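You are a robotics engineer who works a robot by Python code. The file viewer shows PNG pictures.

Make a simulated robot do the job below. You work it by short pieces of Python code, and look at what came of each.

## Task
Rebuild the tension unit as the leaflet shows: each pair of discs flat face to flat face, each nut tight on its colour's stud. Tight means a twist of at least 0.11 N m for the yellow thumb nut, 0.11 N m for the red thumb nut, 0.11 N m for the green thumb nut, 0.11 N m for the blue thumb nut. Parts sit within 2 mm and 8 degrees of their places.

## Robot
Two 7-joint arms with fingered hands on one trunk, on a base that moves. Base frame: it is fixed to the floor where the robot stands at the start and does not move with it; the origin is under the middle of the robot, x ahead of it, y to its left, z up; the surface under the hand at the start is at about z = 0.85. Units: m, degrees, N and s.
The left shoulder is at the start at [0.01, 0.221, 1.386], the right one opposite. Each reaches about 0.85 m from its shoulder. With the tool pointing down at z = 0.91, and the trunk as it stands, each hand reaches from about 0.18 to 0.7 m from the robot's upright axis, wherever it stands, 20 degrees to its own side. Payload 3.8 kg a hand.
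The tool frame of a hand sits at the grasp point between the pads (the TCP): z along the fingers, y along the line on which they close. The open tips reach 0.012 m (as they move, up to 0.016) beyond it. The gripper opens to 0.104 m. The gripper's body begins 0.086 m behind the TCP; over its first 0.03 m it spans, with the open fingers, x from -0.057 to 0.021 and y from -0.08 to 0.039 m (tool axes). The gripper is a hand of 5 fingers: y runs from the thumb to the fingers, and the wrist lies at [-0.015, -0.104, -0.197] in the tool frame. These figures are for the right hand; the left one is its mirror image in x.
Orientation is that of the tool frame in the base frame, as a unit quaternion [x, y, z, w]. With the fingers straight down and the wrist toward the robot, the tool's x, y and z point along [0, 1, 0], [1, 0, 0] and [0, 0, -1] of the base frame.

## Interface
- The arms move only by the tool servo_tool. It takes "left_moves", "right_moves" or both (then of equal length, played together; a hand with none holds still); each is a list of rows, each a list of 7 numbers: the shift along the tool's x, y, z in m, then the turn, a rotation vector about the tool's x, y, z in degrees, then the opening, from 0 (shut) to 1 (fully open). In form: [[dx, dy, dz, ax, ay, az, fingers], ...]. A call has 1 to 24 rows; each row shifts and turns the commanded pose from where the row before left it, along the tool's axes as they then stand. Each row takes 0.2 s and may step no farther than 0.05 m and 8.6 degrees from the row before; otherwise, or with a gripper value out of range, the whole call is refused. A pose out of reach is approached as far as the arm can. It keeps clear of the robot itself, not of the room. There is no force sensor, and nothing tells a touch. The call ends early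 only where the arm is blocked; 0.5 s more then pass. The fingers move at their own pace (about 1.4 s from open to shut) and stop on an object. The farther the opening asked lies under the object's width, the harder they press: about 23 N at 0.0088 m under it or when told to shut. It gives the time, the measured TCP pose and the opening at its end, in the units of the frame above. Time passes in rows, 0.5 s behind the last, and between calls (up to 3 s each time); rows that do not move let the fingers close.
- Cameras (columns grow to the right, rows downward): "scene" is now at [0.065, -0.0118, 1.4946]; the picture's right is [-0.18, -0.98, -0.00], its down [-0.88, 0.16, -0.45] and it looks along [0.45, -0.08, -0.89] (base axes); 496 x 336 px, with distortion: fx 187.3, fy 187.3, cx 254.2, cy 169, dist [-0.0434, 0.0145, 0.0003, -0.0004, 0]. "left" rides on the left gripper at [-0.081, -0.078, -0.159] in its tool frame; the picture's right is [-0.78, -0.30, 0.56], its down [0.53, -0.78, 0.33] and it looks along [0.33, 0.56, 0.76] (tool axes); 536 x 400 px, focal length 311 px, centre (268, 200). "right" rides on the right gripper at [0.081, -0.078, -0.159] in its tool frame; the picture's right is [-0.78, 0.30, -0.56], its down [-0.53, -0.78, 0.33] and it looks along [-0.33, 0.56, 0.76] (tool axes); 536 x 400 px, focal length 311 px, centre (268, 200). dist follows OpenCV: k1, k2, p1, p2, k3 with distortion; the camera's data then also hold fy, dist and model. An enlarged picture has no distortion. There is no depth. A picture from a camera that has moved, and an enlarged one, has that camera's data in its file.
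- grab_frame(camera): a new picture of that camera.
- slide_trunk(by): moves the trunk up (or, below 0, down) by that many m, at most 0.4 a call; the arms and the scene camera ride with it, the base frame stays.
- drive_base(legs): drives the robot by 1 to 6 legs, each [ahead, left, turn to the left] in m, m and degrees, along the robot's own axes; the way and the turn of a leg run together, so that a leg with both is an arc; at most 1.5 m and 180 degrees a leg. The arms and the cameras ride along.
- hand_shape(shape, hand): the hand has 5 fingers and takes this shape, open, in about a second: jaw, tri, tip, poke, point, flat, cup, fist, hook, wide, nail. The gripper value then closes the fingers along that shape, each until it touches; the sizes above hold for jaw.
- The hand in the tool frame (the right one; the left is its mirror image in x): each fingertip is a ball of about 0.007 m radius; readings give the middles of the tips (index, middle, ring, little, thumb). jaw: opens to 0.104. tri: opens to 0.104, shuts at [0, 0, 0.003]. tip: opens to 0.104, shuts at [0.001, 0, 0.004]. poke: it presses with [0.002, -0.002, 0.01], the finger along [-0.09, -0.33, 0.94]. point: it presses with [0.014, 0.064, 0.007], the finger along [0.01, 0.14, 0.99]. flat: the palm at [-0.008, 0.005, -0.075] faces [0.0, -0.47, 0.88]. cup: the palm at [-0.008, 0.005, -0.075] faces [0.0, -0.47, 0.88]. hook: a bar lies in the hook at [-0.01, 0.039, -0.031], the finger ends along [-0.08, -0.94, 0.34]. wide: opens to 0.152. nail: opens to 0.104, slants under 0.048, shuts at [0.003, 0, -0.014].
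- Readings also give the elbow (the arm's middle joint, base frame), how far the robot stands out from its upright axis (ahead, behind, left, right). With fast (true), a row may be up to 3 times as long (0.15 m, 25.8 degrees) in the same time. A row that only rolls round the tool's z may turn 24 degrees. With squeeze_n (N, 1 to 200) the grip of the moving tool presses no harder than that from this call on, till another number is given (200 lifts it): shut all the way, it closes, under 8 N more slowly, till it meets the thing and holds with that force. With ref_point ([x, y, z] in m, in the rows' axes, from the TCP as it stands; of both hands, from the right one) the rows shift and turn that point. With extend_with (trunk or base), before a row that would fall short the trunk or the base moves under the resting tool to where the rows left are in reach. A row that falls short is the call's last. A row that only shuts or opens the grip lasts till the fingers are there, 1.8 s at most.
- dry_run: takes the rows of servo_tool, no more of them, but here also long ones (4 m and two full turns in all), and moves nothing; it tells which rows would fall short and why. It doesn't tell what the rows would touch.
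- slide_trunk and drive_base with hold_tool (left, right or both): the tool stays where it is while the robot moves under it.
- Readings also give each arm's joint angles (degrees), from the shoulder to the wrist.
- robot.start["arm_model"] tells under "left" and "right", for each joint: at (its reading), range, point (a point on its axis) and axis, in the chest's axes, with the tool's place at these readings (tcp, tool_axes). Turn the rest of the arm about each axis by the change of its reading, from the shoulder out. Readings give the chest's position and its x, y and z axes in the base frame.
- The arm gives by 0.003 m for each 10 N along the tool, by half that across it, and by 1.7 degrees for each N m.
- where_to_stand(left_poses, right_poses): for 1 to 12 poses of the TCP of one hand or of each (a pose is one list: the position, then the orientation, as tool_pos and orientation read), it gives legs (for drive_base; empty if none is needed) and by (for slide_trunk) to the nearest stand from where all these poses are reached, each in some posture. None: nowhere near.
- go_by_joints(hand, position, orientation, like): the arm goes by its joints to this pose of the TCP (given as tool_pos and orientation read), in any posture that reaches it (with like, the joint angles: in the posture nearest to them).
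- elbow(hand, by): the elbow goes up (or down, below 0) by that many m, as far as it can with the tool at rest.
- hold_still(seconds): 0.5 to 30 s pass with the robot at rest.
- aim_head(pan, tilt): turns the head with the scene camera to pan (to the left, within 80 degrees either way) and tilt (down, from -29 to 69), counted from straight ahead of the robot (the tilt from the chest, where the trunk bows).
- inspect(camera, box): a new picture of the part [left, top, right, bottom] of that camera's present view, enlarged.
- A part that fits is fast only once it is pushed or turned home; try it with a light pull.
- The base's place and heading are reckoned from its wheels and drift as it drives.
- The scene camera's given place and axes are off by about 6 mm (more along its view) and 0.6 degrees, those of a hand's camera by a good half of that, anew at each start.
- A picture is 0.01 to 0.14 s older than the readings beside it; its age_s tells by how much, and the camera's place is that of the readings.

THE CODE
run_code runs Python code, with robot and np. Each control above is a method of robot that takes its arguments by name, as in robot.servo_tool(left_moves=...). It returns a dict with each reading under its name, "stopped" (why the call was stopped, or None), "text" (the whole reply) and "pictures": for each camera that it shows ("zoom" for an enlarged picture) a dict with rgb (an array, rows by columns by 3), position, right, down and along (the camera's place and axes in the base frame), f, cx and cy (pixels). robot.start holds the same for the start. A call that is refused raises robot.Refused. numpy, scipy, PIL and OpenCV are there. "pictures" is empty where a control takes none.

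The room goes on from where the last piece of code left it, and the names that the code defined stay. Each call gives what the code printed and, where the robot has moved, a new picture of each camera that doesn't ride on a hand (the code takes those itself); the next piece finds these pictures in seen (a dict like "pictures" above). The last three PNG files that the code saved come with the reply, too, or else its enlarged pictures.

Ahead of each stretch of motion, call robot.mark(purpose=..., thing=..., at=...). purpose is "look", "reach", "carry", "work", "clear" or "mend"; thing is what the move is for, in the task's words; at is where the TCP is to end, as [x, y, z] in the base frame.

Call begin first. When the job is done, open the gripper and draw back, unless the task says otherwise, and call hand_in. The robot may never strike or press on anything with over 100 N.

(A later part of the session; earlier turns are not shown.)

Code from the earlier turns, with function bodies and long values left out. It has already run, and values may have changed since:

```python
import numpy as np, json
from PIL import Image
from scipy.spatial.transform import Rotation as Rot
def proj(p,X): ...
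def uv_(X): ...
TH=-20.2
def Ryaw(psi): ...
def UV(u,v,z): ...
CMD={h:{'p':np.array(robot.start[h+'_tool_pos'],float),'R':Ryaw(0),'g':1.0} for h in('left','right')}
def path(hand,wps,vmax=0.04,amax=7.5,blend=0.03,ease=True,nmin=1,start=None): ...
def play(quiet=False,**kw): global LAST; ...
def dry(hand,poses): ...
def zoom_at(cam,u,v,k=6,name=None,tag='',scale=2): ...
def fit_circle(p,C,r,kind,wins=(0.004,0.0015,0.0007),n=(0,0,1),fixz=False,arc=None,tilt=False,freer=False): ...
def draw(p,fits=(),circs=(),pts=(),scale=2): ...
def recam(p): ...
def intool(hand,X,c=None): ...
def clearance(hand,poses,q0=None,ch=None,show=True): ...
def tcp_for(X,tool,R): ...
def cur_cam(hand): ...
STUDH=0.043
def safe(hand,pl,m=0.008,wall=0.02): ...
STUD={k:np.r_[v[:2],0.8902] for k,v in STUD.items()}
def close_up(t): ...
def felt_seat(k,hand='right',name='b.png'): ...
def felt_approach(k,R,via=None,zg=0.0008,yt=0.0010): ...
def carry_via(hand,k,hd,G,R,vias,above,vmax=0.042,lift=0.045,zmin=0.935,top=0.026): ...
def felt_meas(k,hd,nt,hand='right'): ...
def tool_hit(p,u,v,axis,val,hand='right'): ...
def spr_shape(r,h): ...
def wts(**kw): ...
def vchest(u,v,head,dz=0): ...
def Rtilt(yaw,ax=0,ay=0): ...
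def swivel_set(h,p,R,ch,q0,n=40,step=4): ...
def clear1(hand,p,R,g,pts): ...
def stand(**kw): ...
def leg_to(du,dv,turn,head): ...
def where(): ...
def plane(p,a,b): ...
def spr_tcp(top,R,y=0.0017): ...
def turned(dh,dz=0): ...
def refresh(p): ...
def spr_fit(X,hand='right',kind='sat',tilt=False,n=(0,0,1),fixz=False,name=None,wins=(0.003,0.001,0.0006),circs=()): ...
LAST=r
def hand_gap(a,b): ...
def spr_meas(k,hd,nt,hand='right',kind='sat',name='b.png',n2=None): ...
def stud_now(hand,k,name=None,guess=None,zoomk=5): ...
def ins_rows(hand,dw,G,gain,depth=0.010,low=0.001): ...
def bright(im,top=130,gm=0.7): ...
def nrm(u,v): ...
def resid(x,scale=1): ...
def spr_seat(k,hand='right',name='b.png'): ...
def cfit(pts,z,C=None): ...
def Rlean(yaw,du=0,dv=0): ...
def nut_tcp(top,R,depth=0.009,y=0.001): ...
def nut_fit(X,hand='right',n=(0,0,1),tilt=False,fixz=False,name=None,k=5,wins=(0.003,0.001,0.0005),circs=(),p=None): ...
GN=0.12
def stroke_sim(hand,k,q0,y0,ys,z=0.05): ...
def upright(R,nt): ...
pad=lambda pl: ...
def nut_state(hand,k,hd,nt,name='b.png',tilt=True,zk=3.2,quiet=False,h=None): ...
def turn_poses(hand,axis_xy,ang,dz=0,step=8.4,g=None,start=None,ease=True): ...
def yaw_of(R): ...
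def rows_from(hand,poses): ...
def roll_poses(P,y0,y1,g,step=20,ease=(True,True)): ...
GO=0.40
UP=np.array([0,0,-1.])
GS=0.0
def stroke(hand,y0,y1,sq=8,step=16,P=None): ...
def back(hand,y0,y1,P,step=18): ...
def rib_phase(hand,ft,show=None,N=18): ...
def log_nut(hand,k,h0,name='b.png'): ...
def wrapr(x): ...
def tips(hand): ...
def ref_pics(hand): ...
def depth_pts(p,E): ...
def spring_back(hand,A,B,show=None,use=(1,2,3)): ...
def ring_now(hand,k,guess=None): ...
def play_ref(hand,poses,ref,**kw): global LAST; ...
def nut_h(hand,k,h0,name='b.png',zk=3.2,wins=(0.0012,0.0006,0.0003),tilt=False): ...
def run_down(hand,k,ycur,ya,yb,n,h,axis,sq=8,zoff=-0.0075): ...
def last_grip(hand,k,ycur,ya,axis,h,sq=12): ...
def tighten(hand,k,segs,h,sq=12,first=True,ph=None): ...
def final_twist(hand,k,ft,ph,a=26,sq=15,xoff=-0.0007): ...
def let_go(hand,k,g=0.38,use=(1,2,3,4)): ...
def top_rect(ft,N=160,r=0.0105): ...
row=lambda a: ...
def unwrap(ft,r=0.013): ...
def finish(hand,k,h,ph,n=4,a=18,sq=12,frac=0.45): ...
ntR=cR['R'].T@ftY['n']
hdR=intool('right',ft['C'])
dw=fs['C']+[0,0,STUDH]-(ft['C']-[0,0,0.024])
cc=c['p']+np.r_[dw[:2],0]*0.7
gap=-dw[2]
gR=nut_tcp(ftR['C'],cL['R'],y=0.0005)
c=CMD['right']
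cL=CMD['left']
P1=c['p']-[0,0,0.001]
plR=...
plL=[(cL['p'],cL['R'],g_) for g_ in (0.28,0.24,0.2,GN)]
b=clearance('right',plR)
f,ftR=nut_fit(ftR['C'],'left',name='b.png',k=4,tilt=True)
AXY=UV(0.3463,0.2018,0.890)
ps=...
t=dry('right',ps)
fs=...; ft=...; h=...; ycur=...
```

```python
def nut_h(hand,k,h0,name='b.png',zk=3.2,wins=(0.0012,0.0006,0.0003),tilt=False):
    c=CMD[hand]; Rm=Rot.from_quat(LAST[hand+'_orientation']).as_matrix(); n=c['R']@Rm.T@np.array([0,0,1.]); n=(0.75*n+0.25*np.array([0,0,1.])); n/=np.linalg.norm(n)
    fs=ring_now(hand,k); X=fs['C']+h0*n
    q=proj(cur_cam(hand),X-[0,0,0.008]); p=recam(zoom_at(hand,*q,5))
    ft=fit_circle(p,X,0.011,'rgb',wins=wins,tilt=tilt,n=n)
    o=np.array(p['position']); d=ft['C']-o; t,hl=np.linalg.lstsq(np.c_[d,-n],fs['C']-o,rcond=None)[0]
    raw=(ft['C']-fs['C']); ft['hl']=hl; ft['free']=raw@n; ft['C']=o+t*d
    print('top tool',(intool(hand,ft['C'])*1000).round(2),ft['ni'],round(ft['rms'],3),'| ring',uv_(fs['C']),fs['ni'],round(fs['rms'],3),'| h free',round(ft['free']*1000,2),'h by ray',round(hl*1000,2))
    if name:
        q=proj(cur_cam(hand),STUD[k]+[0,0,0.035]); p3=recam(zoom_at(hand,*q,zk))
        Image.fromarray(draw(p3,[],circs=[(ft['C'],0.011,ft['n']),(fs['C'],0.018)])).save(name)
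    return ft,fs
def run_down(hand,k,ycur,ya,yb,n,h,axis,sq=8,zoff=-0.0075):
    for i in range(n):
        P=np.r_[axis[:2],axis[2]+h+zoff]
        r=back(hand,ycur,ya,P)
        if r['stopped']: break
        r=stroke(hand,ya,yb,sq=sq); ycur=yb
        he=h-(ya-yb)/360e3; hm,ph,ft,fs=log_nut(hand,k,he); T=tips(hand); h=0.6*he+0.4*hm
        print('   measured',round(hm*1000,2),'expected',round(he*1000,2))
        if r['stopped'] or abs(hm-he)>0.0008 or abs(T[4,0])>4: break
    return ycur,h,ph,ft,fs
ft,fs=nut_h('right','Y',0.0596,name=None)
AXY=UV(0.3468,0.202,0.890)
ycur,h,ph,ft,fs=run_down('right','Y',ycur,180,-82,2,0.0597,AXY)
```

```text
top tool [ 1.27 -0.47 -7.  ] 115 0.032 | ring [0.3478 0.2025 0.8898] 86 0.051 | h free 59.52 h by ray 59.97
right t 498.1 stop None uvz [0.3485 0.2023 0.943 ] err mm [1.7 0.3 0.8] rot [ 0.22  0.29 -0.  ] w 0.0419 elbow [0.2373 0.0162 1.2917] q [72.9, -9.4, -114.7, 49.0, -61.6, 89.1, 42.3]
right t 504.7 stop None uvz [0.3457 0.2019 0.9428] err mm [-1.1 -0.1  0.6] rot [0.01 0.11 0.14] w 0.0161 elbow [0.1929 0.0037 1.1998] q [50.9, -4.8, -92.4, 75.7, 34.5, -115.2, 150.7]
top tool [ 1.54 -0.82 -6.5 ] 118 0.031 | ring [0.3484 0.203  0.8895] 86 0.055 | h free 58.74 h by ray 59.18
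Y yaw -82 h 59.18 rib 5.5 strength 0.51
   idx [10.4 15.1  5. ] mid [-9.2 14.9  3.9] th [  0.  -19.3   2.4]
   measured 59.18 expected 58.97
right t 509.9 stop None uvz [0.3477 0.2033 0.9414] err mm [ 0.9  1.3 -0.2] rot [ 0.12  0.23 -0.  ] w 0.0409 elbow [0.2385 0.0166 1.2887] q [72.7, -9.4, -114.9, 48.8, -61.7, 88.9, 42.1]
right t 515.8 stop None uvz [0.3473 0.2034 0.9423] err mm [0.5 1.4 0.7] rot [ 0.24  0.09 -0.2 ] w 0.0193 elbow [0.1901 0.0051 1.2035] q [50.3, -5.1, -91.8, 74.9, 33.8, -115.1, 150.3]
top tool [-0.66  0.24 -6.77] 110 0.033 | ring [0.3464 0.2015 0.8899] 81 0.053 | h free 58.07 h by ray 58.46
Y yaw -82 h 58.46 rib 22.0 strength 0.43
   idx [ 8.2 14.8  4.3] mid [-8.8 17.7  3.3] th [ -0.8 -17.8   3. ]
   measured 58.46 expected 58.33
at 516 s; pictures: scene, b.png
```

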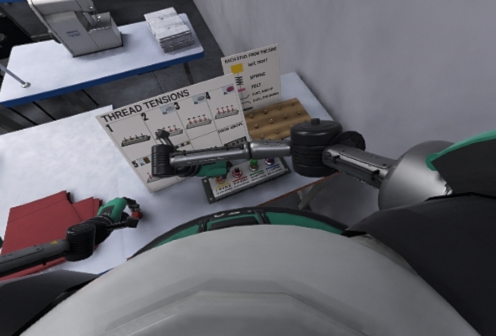

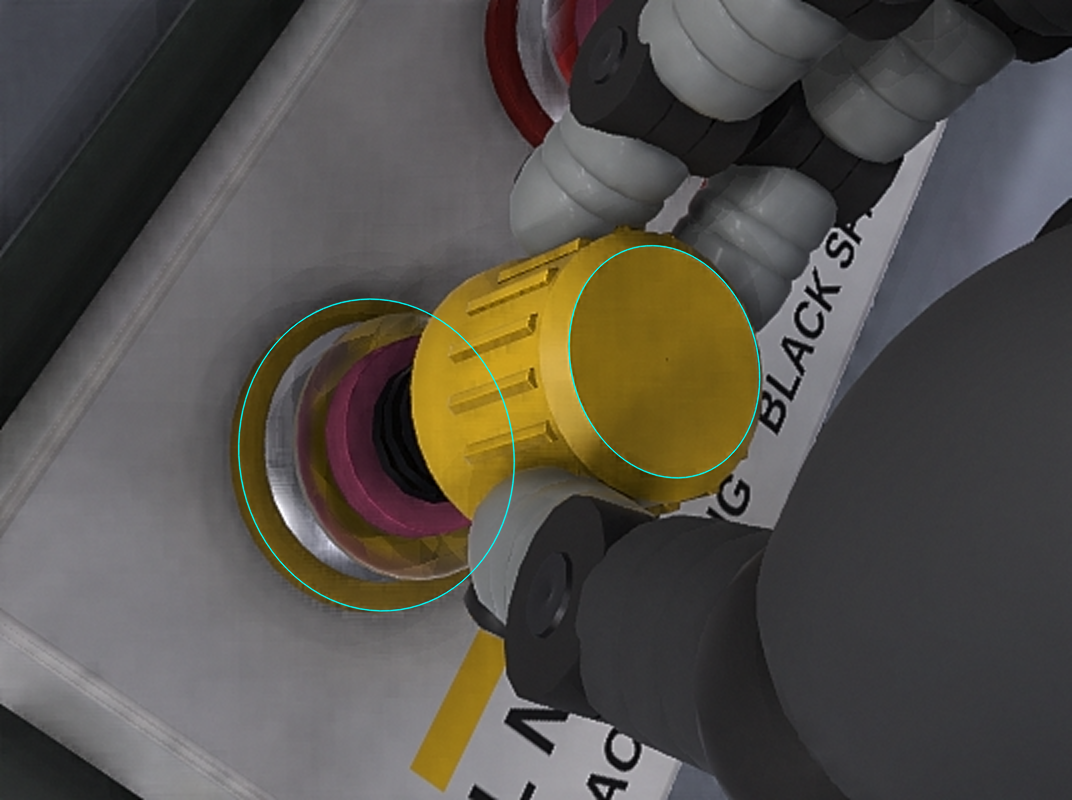

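```python
ycur,h,ph,ft,fs=run_down('right','Y',ycur,185,-82,1,h,AXY)
print(h)
if abs(h-0.0576)<0.0004 and not LAST['stopped']:
    REF=np.array([-0.0005,0.0005,0])
    last_grip('right','Y',ycur,182,AXY,h)
    h,ph,ft,fs=log_nut('right','Y',h,name=None)
    c=CMD['right']; ps=[(c['p'],c['R'],GS)]+turn_poses('right',c['p']+c['R']@REF,-135,step=15,g=GS)
    r=play_ref('right',ps,REF,squeeze_n=12)
    ph0=ph; h,ph,ft,fs=log_nut('right','Y',0.0573,name='a.png'); tips('right'); print('slip',wrapr(ph-ph0+135))
```

```text
right t 521.3 stop None uvz [0.347 0.203 0.942] err mm [0.2 1.  1.1] rot [ 0.04  0.32 -0.07] w 0.0416 elbow [0.24   0.0207 1.2873] q [71.8, -10.4, -113.1, 48.0, -65.6, 91.7, 39.3]
right t 528.2 stop None uvz [0.3489 0.2039 0.9407] err mm [ 2.1  1.9 -0.2] rot [-0.13 -0.1  -0.09] w 0.0204 elbow [0.1961 0.0049 1.2075] q [51.9, -5.1, -93.7, 75.1, 36.1, -114.2, 151.8]
top tool [-0.16  0.39 -6.77] 113 0.028 | ring [0.3467 0.2016 0.8902] 79 0.053 | h free 57.5 h by ray 57.43
Y yaw -82 h 57.43 rib 5.5 strength 0.42
   idx [ 9.9 15.4  4. ] mid [-8.9 17.1  3.6] th [ -0.5 -18.1   2.6]
   measured 57.43 expected 57.64
0.057553503325303186
right t 533.5 stop None uvz [0.348  0.2038 0.9411] err mm [0.7 2.3 1.5] rot [0.05 0.32 0.38] w 0.0412 elbow [0.2403 0.0169 1.2885] q [72.5, -10.4, -115.0, 47.8, -62.5, 90.0, 40.3]
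top tool [ 0.07  1.27 -7.1 ] 104 0.049 | ring [0.3462 0.2013 0.889 ] 86 0.051 | h free 57.29 h by ray 57.63
Y yaw 182 h 57.63 rib 5.1 strength 0.43
right t 537.3 stop None uvz [0.347  0.2027 0.9399] err mm [0.9 0.7 0.3] rot [ 0.04 -0.16  0.37] w 0.0197 elbow [ 0.028  -0.0882  1.1164] q [13.4, 18.9, -50.2, 105.3, -152.6, 62.0, 172.0]
top tool [ 0.22 -0.11 -6.83] 94 0.04 | ring [0.3457 0.2021 0.8891] 80 0.051 | h free 57.52 h by ray 57.3
Y yaw 47 h 57.3 rib 9.9 strength 0.51
   idx [ 9.8 14.6  4. ] mid [-8.9 15.7  2.4] th [ -0.6 -18.2   1.9]
slip 4.789227971192673
at 537 s; pictures: scene, b.png, a.png
```

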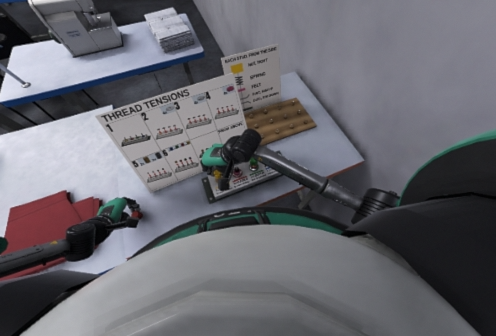

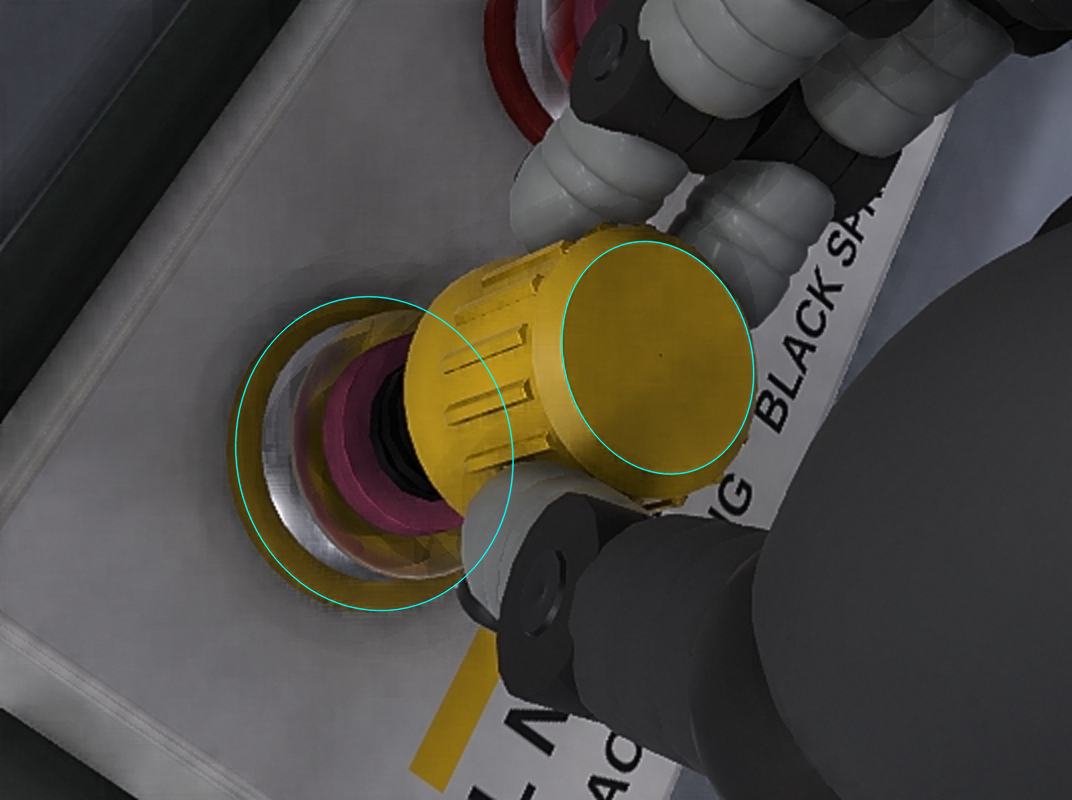

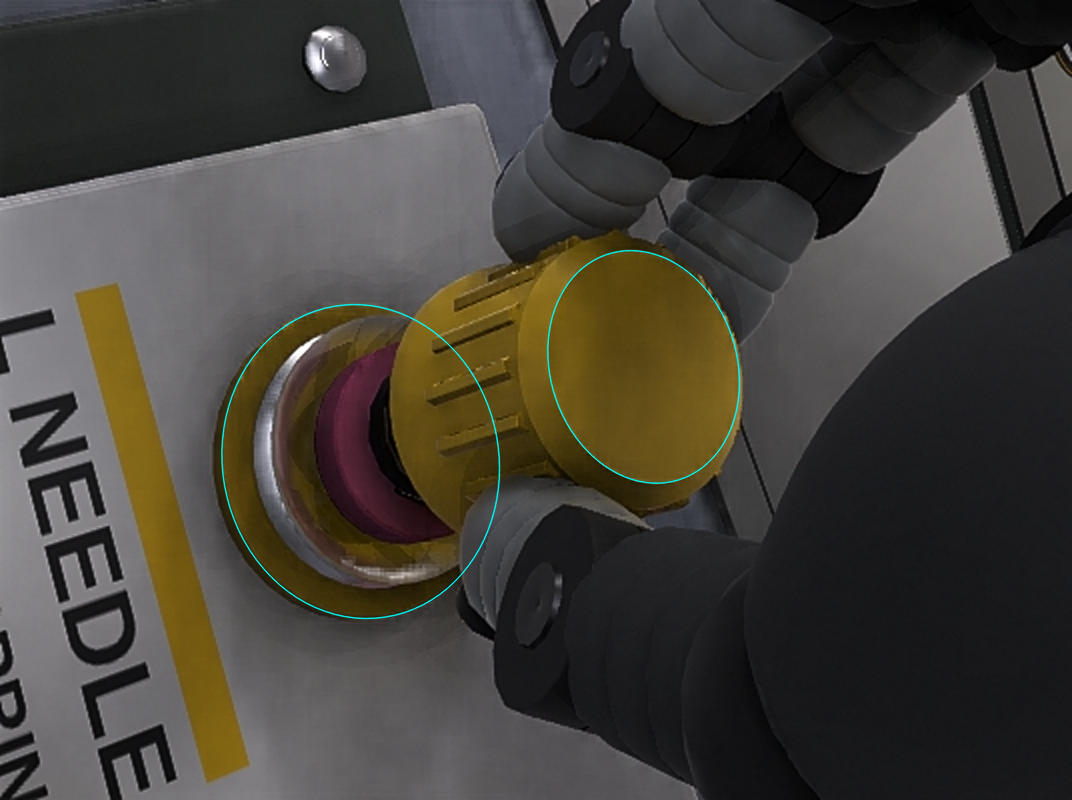

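```python
print(LAST['text'].split('right joints allow')[-1][:60])
c=CMD['right']; AX=c['p']+c['R']@REF
for a in (18,36,72,125):
    print(a); t=robot.dry_run(right_moves=rows_from('right',turn_poses('right',AX,-a,step=9,g=GS,ease=False)))['text']; print(t.split('\n')[0])
```

```text
a turn about the tool's z of: [0.0, -360.0]
trunk travel le
18
right hand would fall short: row 2 (row 2: joint 5, 7 at its end (1 is at the shoulder); short by 0.002 m and 9.0 degrees; another posture of the arm reaches the last pose; with extend_with the robot looks for a place from which the rows are in reach)
36
right hand would fall short: row 2, 3, 4 (row 2: joint 5, 7 at its end (1 is at the shoulder); short by 0.002 m and 9.0 degrees; another posture of the arm reaches the last pose; with extend_with the robot looks for a place from which the rows are in reach)
72
right hand would fall short: row 2, 3, 4, 5, 6, 7, 8 (row 2: joint 5, 7 at its end (1 is at the shoulder); short by 0.002 m and 9.0 degrees; another posture of the arm reaches the last pose; with extend_with the robot looks for a place from which the rows are in reach)
125
right hand would fall short: row 2, 3, 4, 5, 6, 7, 8, 9, 10, 11, 12, 13, 14 (row 2: joint 5, 7 at its end (1 is at the shoulder); short by 0.002 m and 9.0 degrees; another posture of the arm reaches the last pose; with extend_with the robot looks for a place from which the rows are in reach)
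at 537 s; pictures: scene
```

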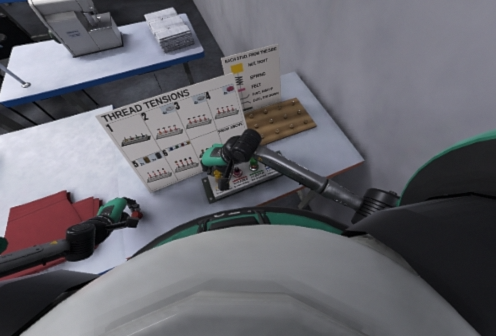

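```python
AXY=UV(0.3461,0.2018,0.8893); P=AXY+[0,0,0.0573-0.008]
for ya in (205,195,185):
    ps=[(P,Ryaw(y_+TH),GO) for y_ in np.linspace(54,ya,9)]+[(P,Ryaw(y_+TH),GO) for y_ in np.arange(ya-18,44,-18)]
    t=robot.dry_run(right_moves=rows_from('right',ps))['text']; print(ya,t.split('\n')[0]); clearance('right',ps[:9])
```

```text
205 every row is in reach
right clear {'wall': (0.213, 1, 38), 'L1': (0.06, 6, 29), 'L2': (0.272, 8, 26), 'ik': 0.0001} q end [  56.  -12.  -86.   47. -107.  110.   25.]
195 every row is in reach
right clear {'wall': (0.213, 1, 38), 'L1': (0.061, 7, 29), 'L2': (0.273, 8, 26), 'ik': 0.0002} q end [  55.  -11.  -82.   47. -105.  108.   32.]
185 every row is in reach
right clear {'wall': (0.213, 1, 38), 'L1': (0.06, 7, 29), 'L2': (0.276, 6, 29), 'ik': 0.0001} q end [  54.   -8.  -79.   48. -104.  107.   40.]
at 537 s; pictures: scene
```

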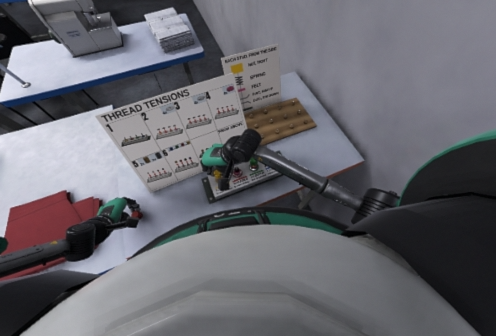

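```python
REF=np.array([-0.0005,0.0005,0])
last_grip('right','Y',47,200,AXY,0.0573)
def rotz_err(hand):
    Rm=Rot.from_quat(LAST[hand+'_orientation']).as_matrix(); return float(Rot.from_matrix(Rm@CMD[hand]['R'].T).as_rotvec(degrees=True)[2])
def home_nut(hand,k,first=40,a=20,n=6,sq=15):
    h,ph,ft,fs=log_nut(hand,k,0.0572,name=None); e0=rotz_err(hand); lag=0
    for i in range(n):
        c=CMD[hand]; AX=c['p']+c['R']@REF; an=first if i==0 else a
        ps=([(c['p'],c['R'],GS)]+turn_poses(hand,AX,-an,step=14,g=GS)) if i==0 else turn_poses(hand,AX,-an,step=10,g=GS,ease=False)
        r=play_ref(hand,ps,REF,squeeze_n=sq)
        ph0=ph; h,ph,ft,fs=log_nut(hand,k,0.057,name='b.png'); T=tips(hand); sl=(ph-ph0+an+1.5)%22.5-1.5; lag+=sl; xn=intool(hand,ft['C'])[0]*1000
        print('   lag',round(sl,1),'of',an,'sum',round(lag,1),'thumb x',round(T[4,0],1),'nut x',round(xn,1),'twist reading',round(rotz_err(hand)-e0,2))
        if r['stopped'] or T[4,0]<-4.5 or T[4,0]>3 or abs(xn)>3.5 or ft['ni']<50 or lag>32: break
    return yaw_of(CMD[hand]['R']),h,ph,ft,fs
ycur,h,ph,ft,fs=home_nut('right','Y')
```

```text
right t 541.2 stop None uvz [0.3472 0.2014 0.9373] err mm [ 0.5 -0.1 -1.3] rot [0.08 0.24 0.12] w 0.0414 elbow [0.2188 0.0358 1.2429] q [60.0, -11.7, -92.5, 45.8, -96.6, 105.5, 28.9]
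top tool [-0.37 -0.3  -9.16] 94 0.034 | ring [0.3471 0.2019 0.8905] 76 0.054 | h free 57.04 h by ray 57.23
Y yaw 200 h 57.23 rib 6.5 strength 0.31
right t 543.5 stop None uvz [0.3468 0.2017 0.9369] err mm [ 0.4  0.5 -1.7] rot [ 0.06  0.15 -0.  ] w 0.0166 elbow [ 0.2119 -0.0245  1.2318] q [57.4, 0.2, -85.1, 55.5, -86.7, 92.8, 61.9]
top tool [-1.46  0.25 -8.95] 117 0.032 | ring [0.3467 0.2026 0.8903] 74 0.052 | h free 56.98 h by ray 57.24
Y yaw 160 h 57.24 rib 20.4 strength 0.3
   idx [ 8.6 14.   4.1] mid [-8.2 16.9  4.4] th [ -0.5 -16.7   3. ]
   lag 8.9 of 40 sum 8.9 thumb x -0.5 nut x -1.5 twist reading -0.12
right t 544.4 stop None uvz [0.3463 0.2027 0.9388] err mm [0.1 1.6 0.2] rot [0.05 0.25 0.22] w 0.0163 elbow [ 0.1971 -0.0644  1.2213] q [54.6, 7.9, -81.6, 64.9, -86.0, 83.5, 79.2]
top tool [-1.1   0.08 -8.87] 117 0.035 | ring [0.347  0.202  0.8905] 77 0.059 | h free 56.65 h by ray 56.98
Y yaw 140 h 56.98 rib 1.3 strength 0.33
   idx [ 8.6 14.   4.1] mid [-8.2 16.9  4.4] th [ -1.1 -18.3   1.8]
   lag 0.9 of 20 sum 9.8 thumb x -1.1 nut x -1.1 twist reading 0.1
right t 545.2 stop None uvz [0.3455 0.2021 0.9381] err mm [-0.4  1.  -0.5] rot [ 0.01 -0.11  0.07] w 0.0159 elbow [ 0.176  -0.0985  1.2076] q [51.3, 15.7, -79.5, 75.6, -88.6, 71.9, 97.6]
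top tool [-1.48 -0.03 -8.72] 116 0.036 | ring [0.3471 0.2018 0.8903] 80 0.057 | h free 56.7 h by ray 57.0
Y yaw 120 h 57.0 rib 6.8 strength 0.41
   idx [ 9.2 13.3  4. ] mid [-8.2 16.9  4.4] th [ -1.9 -18.4   3.4]
   lag 3.1 of 20 sum 12.9 thumb x -1.9 nut x -1.5 twist reading -0.05
right t 546.1 stop None uvz [0.3443 0.2023 0.9389] err mm [-1.4  1.1  0.3] rot [0.03 0.34 0.22] w 0.0155 elbow [ 0.1529 -0.1263  1.2046] q [48.3, 22.3, -78.8, 85.4, -95.1, 60.4, 118.5]
top tool [-1.66 -0.31 -8.69] 117 0.046 | ring [0.3477 0.2012 0.8905] 79 0.057 | h free 56.63 h by ray 56.83
Y yaw 100 h 56.83 rib 15.6 strength 0.44
   idx [ 9.9 13.5  4.4] mid [-8.2 16.9  4.4] th [ -3.3 -17.8   3. ]
   lag 6.2 of 20 sum 19.1 thumb x -3.3 nut x -1.7 twist reading 0.1
right t 547.0 stop None uvz [0.3445 0.2024 0.939 ] err mm [-1.   1.   0.4] rot [0.2  0.3  0.29] w 0.0155 elbow [ 0.1335 -0.151   1.1975] q [45.3, 27.4, -78.9, 94.5, -108.9, 50.6, 144.3]
top tool [-1.68  0.26 -8.59] 95 0.042 | ring [0.3474 0.2013 0.8902] 83 0.062 | h free 56.94 h by ray 56.95
Y yaw 80 h 56.95 rib 3.1 strength 0.45
   idx [10.1 11.3  3.7] mid [-9.8 15.5  2.6] th [ -3.1 -16.6   3.1]
   lag 7.5 of 20 sum 26.6 thumb x -3.1 nut x -1.7 twist reading 0.17
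right t 547.8 stop None uvz [0.3444 0.2031 0.9388] err mm [-1.   1.5  0.2] rot [ 0.1  -0.05  0.66] w 0.0157 elbow [ 0.0955 -0.1503  1.1731] q [36.1, 29.0, -72.8, 101.8, -132.0, 50.2, 171.6]
top tool [-1.98  0.59 -8.67] 93 0.044 | ring [0.3474 0.201  0.8902] 81 0.051 | h free 57.26 h by ray 57.1
Y yaw 60 h 57.1 rib 11.7 strength 0.48
   idx [10.9 11.6  4.4] mid [-9.8 15.5  2.6] th [ -3.5 -17.3   3.3]
   lag 6.2 of 20 sum 32.8 thumb x -3.5 nut x -2.0 twist reading 0.54
at 548 s; pictures: scene, b.png
```

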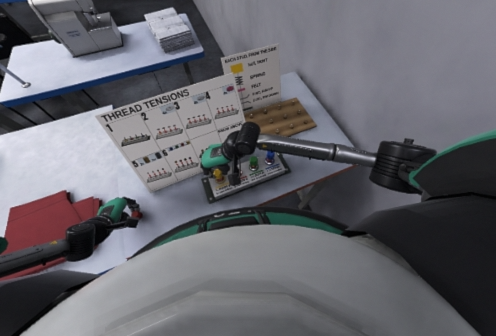

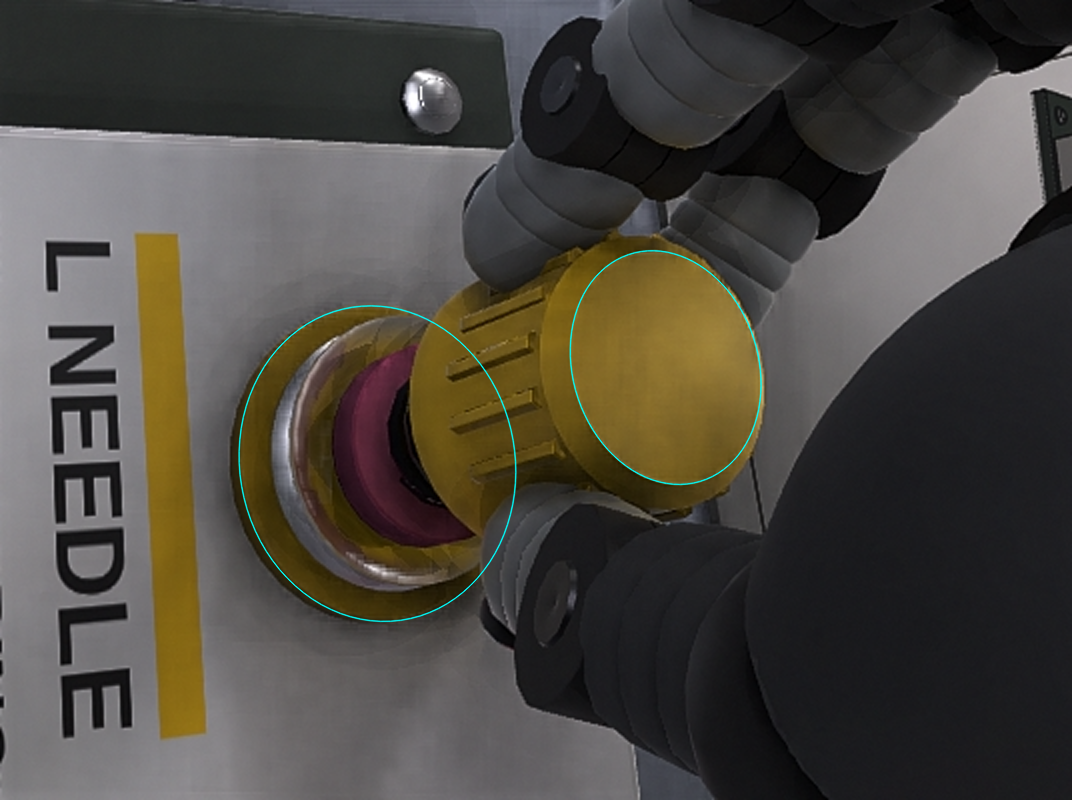

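```python
c=CMD['right']; ps=turn_poses('right',c['p']+c['R']@REF,-12,step=6,g=GS,ease=False)
t=dry('right',ps); assert 'every row' in t
ycur,h,ph,ft,fs=finish('right','Y',0.057,ph,n=1,a=12,sq=15)
h,ph,ft,fs=let_go('right','Y',use=(1,3,4))
```

```text
every row is in reach
right fingertips at the last pose, as now bent (base frame): [[0.401, 0.086, 0.935], [0.414, 0.069, 0.936], [0.403, 0.045, 1.005], [0.407, 0.035, 1.01], [0.382, 0.059, 0.936]]
right t 548.6 stop None uvz [0.3445 0.2036 0.9387] err mm [-0.9  1.8  0.1] rot [-0.16 -0.04  0.51] w 0.0158 elbow [ 0.0349 -0.0961  1.1146] q [14.6, 19.9, -51.8, 105.1, -151.3, 61.3, 172.1]
top tool [-2.17  0.49 -8.89] 101 0.1 | ring [0.3473 0.2009 0.8903] 81 0.055 | h free 58.55 h by ray 57.2
Y yaw 48 h 57.2 rib 3.1 strength 0.49
   idx [10.9 11.6  4.4] mid [-9.8 15.5  2.6] th [ -3.5 -17.3   3.3]
   nut followed 8.7 of 12 thumb x -3.5 nut x -2.2
right t 550.3 stop None uvz [0.3467 0.2027 0.9394] err mm [1.3 0.9 0.8] rot [0.  0.  0.1] w 0.0408 elbow [ 0.0335 -0.0899  1.1153] q [14.6, 19.7, -51.6, 105.1, -151.7, 61.5, 172.5]
n 444 inl [(1, 286), (3, 124), (4, 9)] shift mm [-1.74  0.7  -0.73] turn deg [-0.     0.046  0.453] sd [0.002 0.001 0.005 0.002 0.001 0.001] -> torque about 0.27 Nm
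top tool [-0.36 -0.29 -8.3 ] 91 0.036 | ring [0.3455 0.2015 0.8897] 81 0.058 | h free 57.34 h by ray 57.16
Y yaw 48 h 57.16 rib 4.1 strength 0.41
at 550 s; pictures: scene, b.png
```

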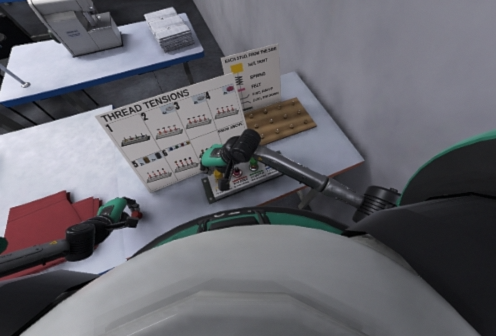

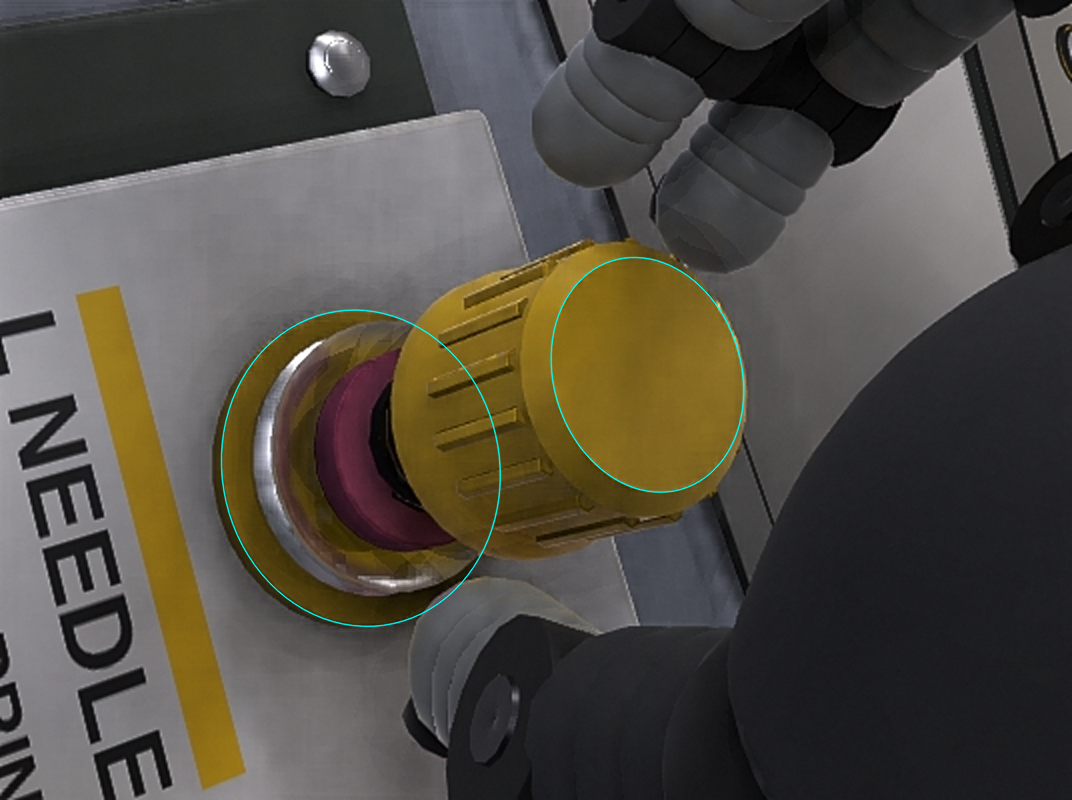

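```python
REF=np.array([0.0,0.0005,0]); AXY=UV(0.3464,0.2016,0.890)
c=CMD['right']; ya=130; P=AXY+[0,0,0.057-0.008]-Ryaw(ya+TH)@REF
robot.mark(purpose="work",thing="yellow thumb nut",at=[float(x) for x in P])
r=play(right=[(P,Ryaw(55+TH),0.38)]+roll_poses(P,55,ya,0.38,18,(False,True)))
ycur,h,ph,ft,fs=home_nut('right','Y',first=20,a=18,n=4,sq=18)
```

```text
right t 552.1 stop None uvz [0.3459 0.2012 0.9406] err mm [-0.8  0.   1.6] rot [-0.23 -0.04  0.12] w 0.0408 elbow [ 0.1568 -0.0567  1.1754] q [41.6, 8.2, -62.7, 70.6, -103.5, 88.5, 87.5]
top tool [-0.21  0.28 -7.25] 116 0.04 | ring [0.3465 0.2017 0.8891] 85 0.066 | h free 56.81 h by ray 57.18
Y yaw 130 h 57.18 rib 3.3 strength 0.34
right t 554.0 stop None uvz [0.3455 0.2009 0.9402] err mm [-1.1 -0.2  1.2] rot [-0.   -0.11 -0.03] w 0.0189 elbow [ 0.1291 -0.084   1.1609] q [35.9, 14.2, -59.3, 80.8, -107.3, 78.7, 105.5]
top tool [-0.78  0.73 -7.36] 118 0.031 | ring [0.347  0.2021 0.8895] 84 0.063 | h free 56.88 h by ray 56.83
Y yaw 110 h 56.83 rib 4.4 strength 0.44
   idx [ 9.1 14.5  3.1] mid [-7.7 17.1  3.7] th [ -3.7 -17.2   2.6]
   lag -1.4 of 20 sum -1.4 thumb x -3.7 nut x -0.8 twist reading -0.15
right t 555.4 stop None uvz [0.3483 0.2023 0.9393] err mm [1.9 1.2 0.3] rot [-0.34  0.05  0.59] w 0.0172 elbow [ 0.1036 -0.0991  1.1461] q [30.0, 17.7, -56.2, 89.0, -115.3, 71.1, 122.5]
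top tool [ 1.49  0.44 -7.55] 105 0.045 | ring [0.3449 0.2017 0.8896] 85 0.069 | h free 56.62 h by ray 56.97
Y yaw 92 h 56.97 rib 3.0 strength 0.39
   idx [ 9.6 15.2  3.7] mid [-9.9 15.5  2.2] th [ -4.4 -15.6   1.9]
   lag 16.6 of 18 sum 15.2 thumb x -4.4 nut x 1.5 twist reading 0.47
right t 556.5 stop None uvz [0.3486 0.2024 0.9394] err mm [2.3 1.3 0.4] rot [0.14 0.07 0.67] w 0.0171 elbow [ 0.0777 -0.105   1.1358] q [24.2, 20.4, -54.3, 96.8, -126.6, 64.3, 141.8]
top tool [ 1.94 -0.26 -7.49] 94 0.092 | ring [0.3444 0.2014 0.8892] 85 0.057 | h free 58.62 h by ray 57.25
Y yaw 74 h 57.25 rib 1.3 strength 0.37
   idx [ 8.6 15.2  2.4] mid [-8.7 14.7  2.7] th [ -5.4 -15.8   2.1]
   lag 16.3 of 18 sum 31.5 thumb x -5.4 nut x 1.9 twist reading 0.55
at 556 s; pictures: scene, b.png
```

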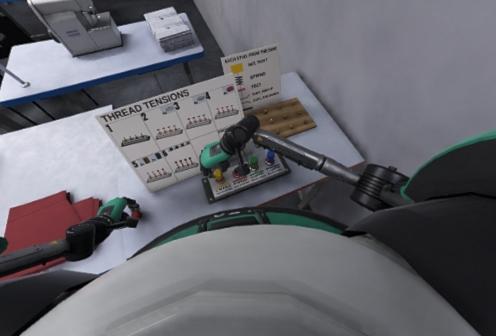

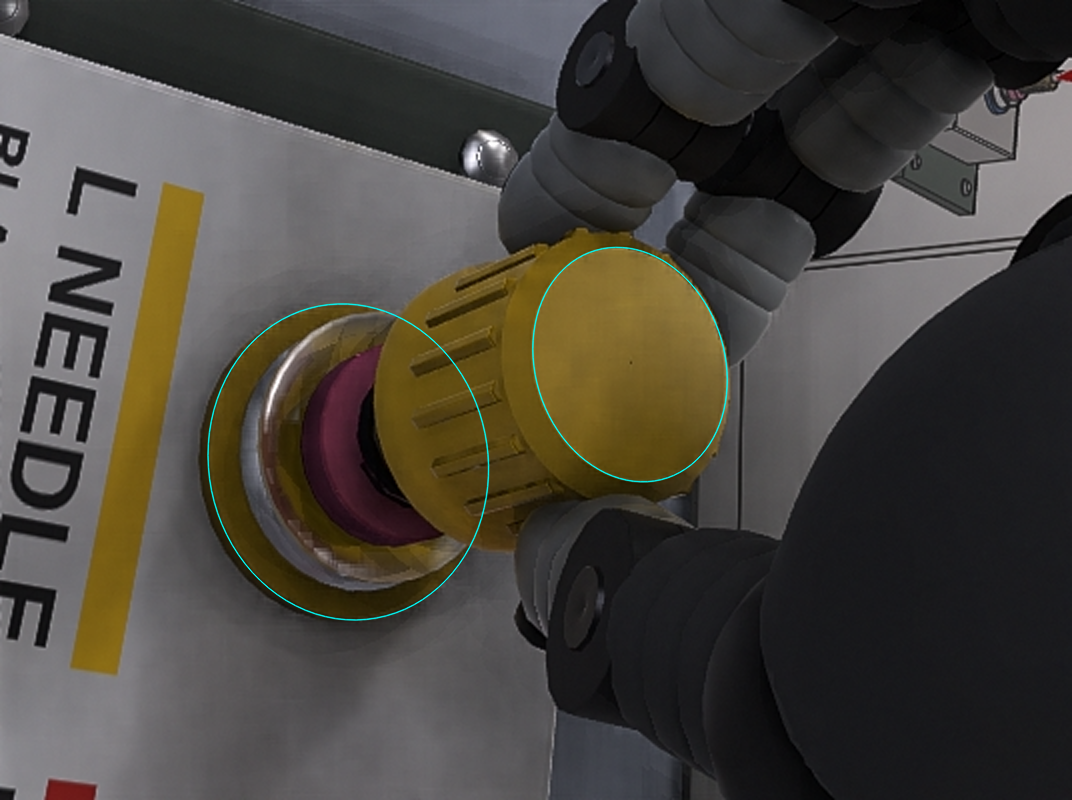

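```python
robot.mark(purpose="clear",thing="yellow thumb nut",at=[float(x) for x in CMD['right']['p']+[0,0,0.03]])
h,ph,ft,fs=let_go('right','Y',use=(1,3,4))
cL=CMD['left']; cR=CMD['right']
f,ftR=nut_fit(ftR['C'],'left',name='a.png',k=4,tilt=True)
PR=STUD['R']+[0,0,0.054]
# where the right hand goes to rest, and the left's range at the red stud
RESTR=UV(0.30,-0.13,1.02); RrR=Ryaw(10+TH)
for y0_ in (55,45,35,22):
    A=[(cL['p']+[0,0,0.09],cL['R'],0.2),(cL['p']+[0,0,0.09],cL['R'],0.2),(PR+[0,0,0.02],Ryaw(y0_+TH),0.2)]+[(PR,Ryaw(y_+TH),0.2) for y_ in np.linspace(y0_,-235,19)]
    B=[(cR['p']+[0,0,0.04],cR['R'],0.38),(RESTR,RrR,0.38)]; B+=[B[-1]]*(len(A)-2)
    print(y0_,robot.dry_run(left_moves=rows_from('left',A),right_moves=rows_from('right',B))['text'].split('\n')[0])
```

```text
right t 558.6 stop None uvz [0.3475 0.2024 0.9406] err mm [1.2 1.3 1.6] rot [ 0.14  0.07 -0.02] w 0.0413 elbow [ 0.0734 -0.1064  1.1341] q [24.0, 20.5, -54.3, 97.1, -127.1, 64.3, 142.7]
n 387 inl [(1, 196), (3, 138), (4, 5)] shift mm [ 1.32 -0.69 -0.46] turn deg [0.129 0.044 0.652] sd [0.002 0.001 0.006 0.001 0.002 0.001] -> torque about 0.38 Nm
top tool [ 0.61  0.46 -6.86] 118 0.033 | ring [0.3458 0.2018 0.8889] 85 0.051 | h free 56.82 h by ray 56.91
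Y yaw 74 h 56.91 rib 3.3 strength 0.4
sil [0.3427 0.5141 0.875 ] tool mm [-0.23  1.56 -6.34] n tool [ 0.003  0.031 -1.   ] 84 0.096
top [0.3431 0.5145 0.8745] tool mm [ 0.2   1.86 -5.83] n tool [-0.012  0.01  -1.   ] 104 0.066
55 every row is in reach
45 every row is in reach
35 every row is in reach
22 every row is in reach
at 559 s; pictures: scene, b.png, a.png
```

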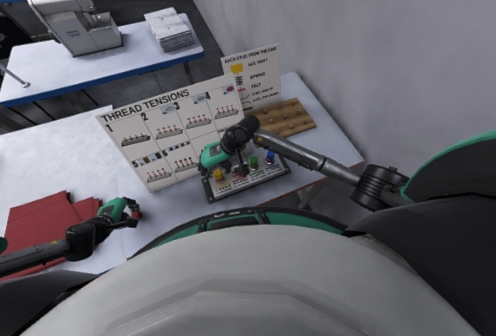

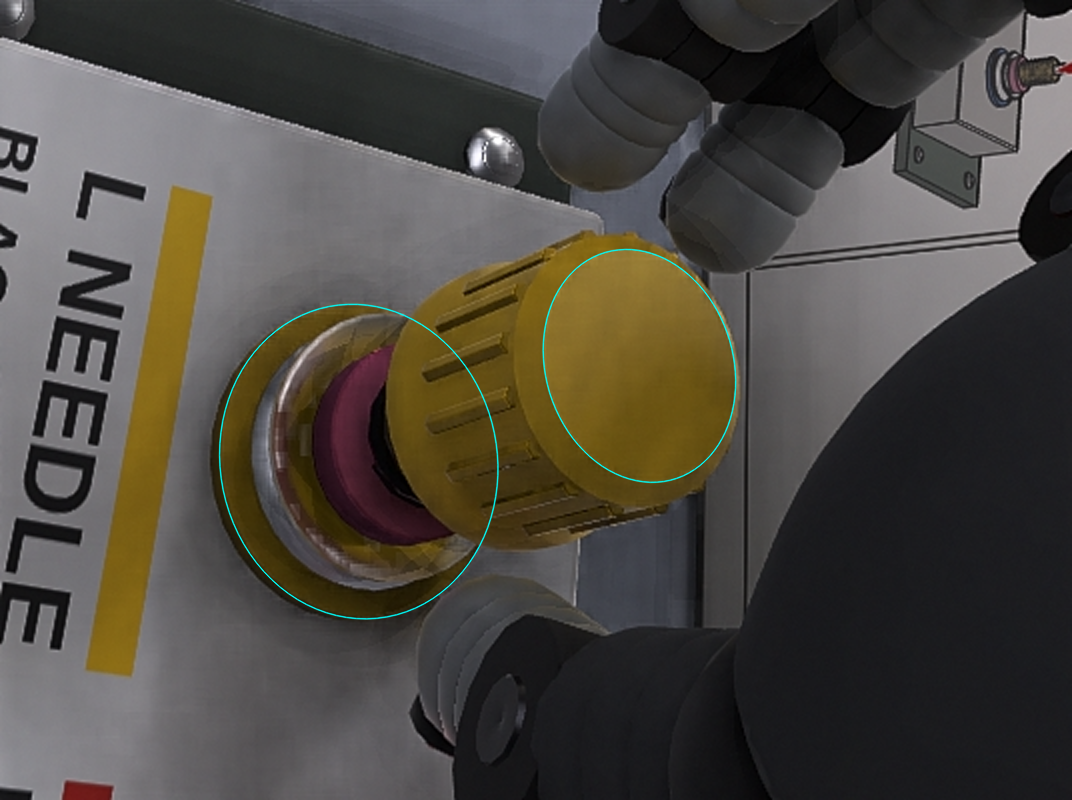

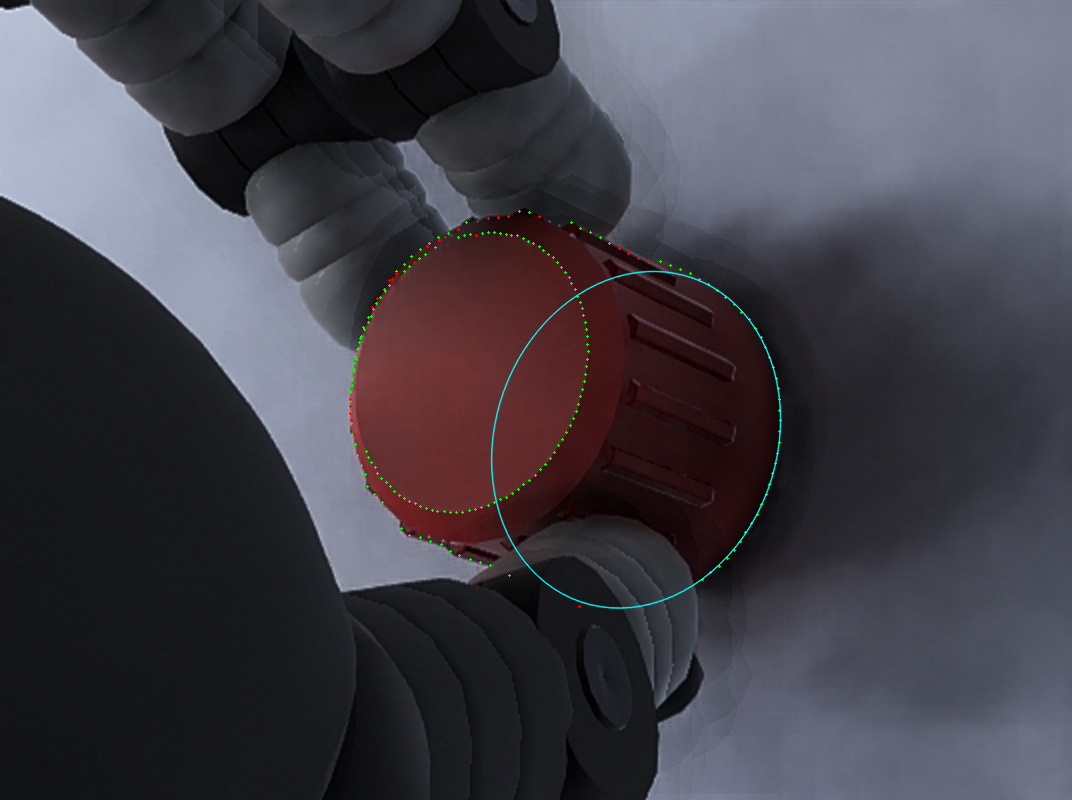

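```python
hdL=np.array([0.0001,0.0016,-0.0056]); ntL=UP.copy()
RESTR=UV(0.30,-0.09,1.01); RrR=Ryaw(65+TH)
plR=path('right',[(cR['p']+[0,0,0.035],cR['R'],0.38),(UV(0.33,0.10,1.0),cR['R'],0.38),(RESTR,RrR,0.38)],vmax=0.038,blend=0.02)
YR0=45; RR=Ryaw(YR0+TH); hovRR=tcp_for(STUD['R']+[0,0,0.0745],hdL,RR)
plL=[(cL['p'],cL['R'],GN)]+[(cL['p']+[0,0,0.004],cL['R'],GN)]+path('left',[(cL['p']+[0,0,0.025],cL['R'],GN),(UV(0.325,0.42,0.96),Ryaw(5+TH),GN),(UV(0.315,0.24,0.985),Ryaw(30+TH),GN),(UV(0.335,0.15,0.982),Ryaw(42+TH),GN),(hovRR+[0,0,0.008],RR,GN),(hovRR,RR,GN)],vmax=0.032,blend=0.018)
n=max(len(plL),len(plR)); A=plL+[plL[-1]]*(n-len(plL)); B=plR+[plR[-1]]*(n-len(plR))
for a,b in zip(A,B): print(uv_(a[0]).round(3),round(yaw_of(a[1])),'|',uv_(b[0]).round(3),round(yaw_of(b[1])),round(hand_gap(a,b),3))
clearance('left',plL); clearance('right',plR)
st=roll_poses(PR,45,-225,0.4,16); clearance('left',plL+st); print(min(hand_gap(q_,B[-1]) for q_ in st))
print(robot.dry_run(left_moves=rows_from('left',A),right_moves=rows_from('right',B))['text'])
```

```text
[0.341 0.514 0.869] -5 | [0.346 0.201 0.957] 74 0.179
[0.341 0.514 0.873] -5 | [0.344 0.188 0.976] 74 0.188
[0.341 0.514 0.884] -5 | [0.339 0.155 0.986] 74 0.215
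[0.339 0.501 0.903] -4 | [0.333 0.121 0.995] 74 0.232
[0.334 0.476 0.921] -1 | [0.328 0.087 1.   ] 73 0.237
[0.33  0.45  0.939] 2 | [0.322 0.052 1.002] 72 0.244
[0.326 0.425 0.955] 4 | [0.317 0.017 1.004] 70 0.251
[0.324 0.396 0.963] 8 | [ 0.311 -0.018  1.006] 68 0.251
[0.322 0.365 0.968] 13 | [ 0.306 -0.053  1.008] 67 0.249
[0.32  0.334 0.972] 17 | [ 0.302 -0.078  1.009] 66 0.238
[0.318 0.304 0.976] 21 | [ 0.3  -0.09  1.01] 65 0.216
[0.317 0.273 0.98 ] 25 | [ 0.3  -0.09  1.01] 65 0.184
[0.316 0.242 0.984] 30 | [ 0.3  -0.09  1.01] 65 0.154
[0.321 0.212 0.984] 34 | [ 0.3  -0.09  1.01] 65 0.122
[0.328 0.182 0.983] 38 | [ 0.3  -0.09  1.01] 65 0.093
[0.336 0.153 0.979] 42 | [ 0.3  -0.09  1.01] 65 0.067
[0.344 0.139 0.968] 45 | [ 0.3  -0.09  1.01] 65 0.054
[0.346 0.136 0.959] 45 | [ 0.3  -0.09  1.01] 65 0.05
left clear {'wall': (0.37, 17, 26), 'L1': (0.061, 0, 5), 'L2': (0.299, 17, 4), 'ik': 0.0002} q end [  61.    8. -101.   93.   40. -110.  147.]
right clear {'wall': (0.061, 10, 38), 'L1': (0.091, 0, 25), 'L2': (0.316, 0, 25), 'ik': 0} q end [  6.  63. -23. 111. -90.  63. 123.]
left clear {'wall': (0.37, 17, 26), 'L1': (0.057, 36, 26), 'L2': (0.26, 36, 26), 'ik': 0.0002} q end [  75.   -4. -116.   58.  109.  -93. -152.]
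0.040918331814431885
every row is in reach
left fingertips at the last pose, as now bent (base frame): [[0.392, 0.007, 0.956], [0.385, 0.024, 0.957], [0.357, 0.028, 1.02], [0.351, 0.038, 1.026], [0.356, 0.0, 0.958]]
right fingertips at the last pose, as now bent (base frame): [[0.266, -0.163, 1.007], [0.278, -0.175, 1.007], [0.265, -0.21, 1.066], [0.272, -0.219, 1.073], [0.232, -0.207, 1.008]]
at 559 s; pictures: scene
```

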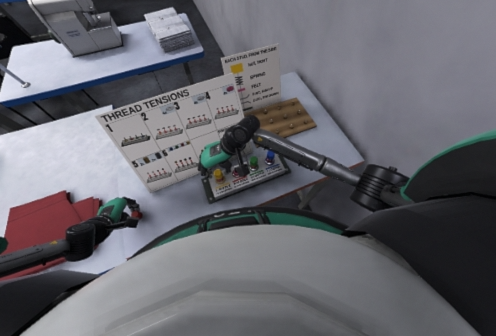

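```python
RESTR=UV(0.30,-0.125,1.01)
plR=path('right',[(cR['p']+[0,0,0.035],cR['R'],0.38),(UV(0.33,0.10,1.0),cR['R'],0.38),(RESTR,RrR,0.38)],vmax=0.038,blend=0.02)
n=max(len(plL),len(plR)); A=plL+[plL[-1]]*(n-len(plL)); B=plR+[plR[-1]]*(n-len(plR))
safe('right',plR); print(min(hand_gap(q_,B[-1]) for q_ in st))
t=robot.dry_run(left_moves=rows_from('left',A),right_moves=rows_from('right',B))['text']; assert 'every row' in t
robot.mark(purpose="carry",thing="red thumb nut",at=[float(x) for x in hovRR])
r=play(left=A,right=B,squeeze_n=3)
ft,fs=nut_state('left','R',hdL,ntL,name='a.png')
ft0,fs0=nut_state('left','R',hdL,ntL,name=None,tilt=False)
f,ft1=nut_fit(ft['C'],'left',name='b.png',k=4,tilt=True)
```

```text
right clear {'wall': (0.057, 11, 38), 'L1': (0.091, 0, 25), 'L2': (0.316, 0, 25), 'ik': 0} q end [  5.  65. -21. 106. -85.  64. 116.]
0.07186200430840682
left t 562.7 stop None uvz [0.3461 0.1358 0.96  ] err mm [0.5 0.  0.9] rot [ 0.1  -0.06  0.2 ] w 0.0223 elbow [0.2948 0.3938 1.2145] q [54.7, 8.6, -94.4, 92.4, 32.5, -113.1, 141.9]
right t 562.7 stop None uvz [ 0.3019 -0.1248  1.0123] err mm [1.9 0.2 2.3] rot [-0.11  0.04  0.28] w 0.0413 elbow [-0.0503 -0.2605  1.2552] q [5.8, 65.0, -20.8, 106.3, -85.4, 64.6, 116.7]
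top tool [ 0.03  1.97 -5.37] n tool [-0.013 -0.005 -1.   ] n w [ 0.001 -0.014  1.   ] 104 0.073 | ring [0.3457 0.1386 0.8894] 95 0.066 | top-ring [ 0.72 -1.71 75.08]
top tool [-0.3   1.65 -5.97] n tool [ 0.  0. -1.] n w [0. 0. 1.] 107 0.085 | ring [0.3457 0.1386 0.8894] 93 0.065 | top-ring [ 0.58 -2.14 75.68]
sil [0.3472 0.1342 0.9672] tool mm [-2.25 -0.01 -8.14] n tool [-0.047 -0.012 -0.999] 71 0.127
top [0.347  0.1374 0.9642] tool mm [ 0.14  2.06 -5.07] n tool [-0.024 -0.008 -1.   ] 98 0.072
at 563 s; pictures: scene, a.png, b.png
```

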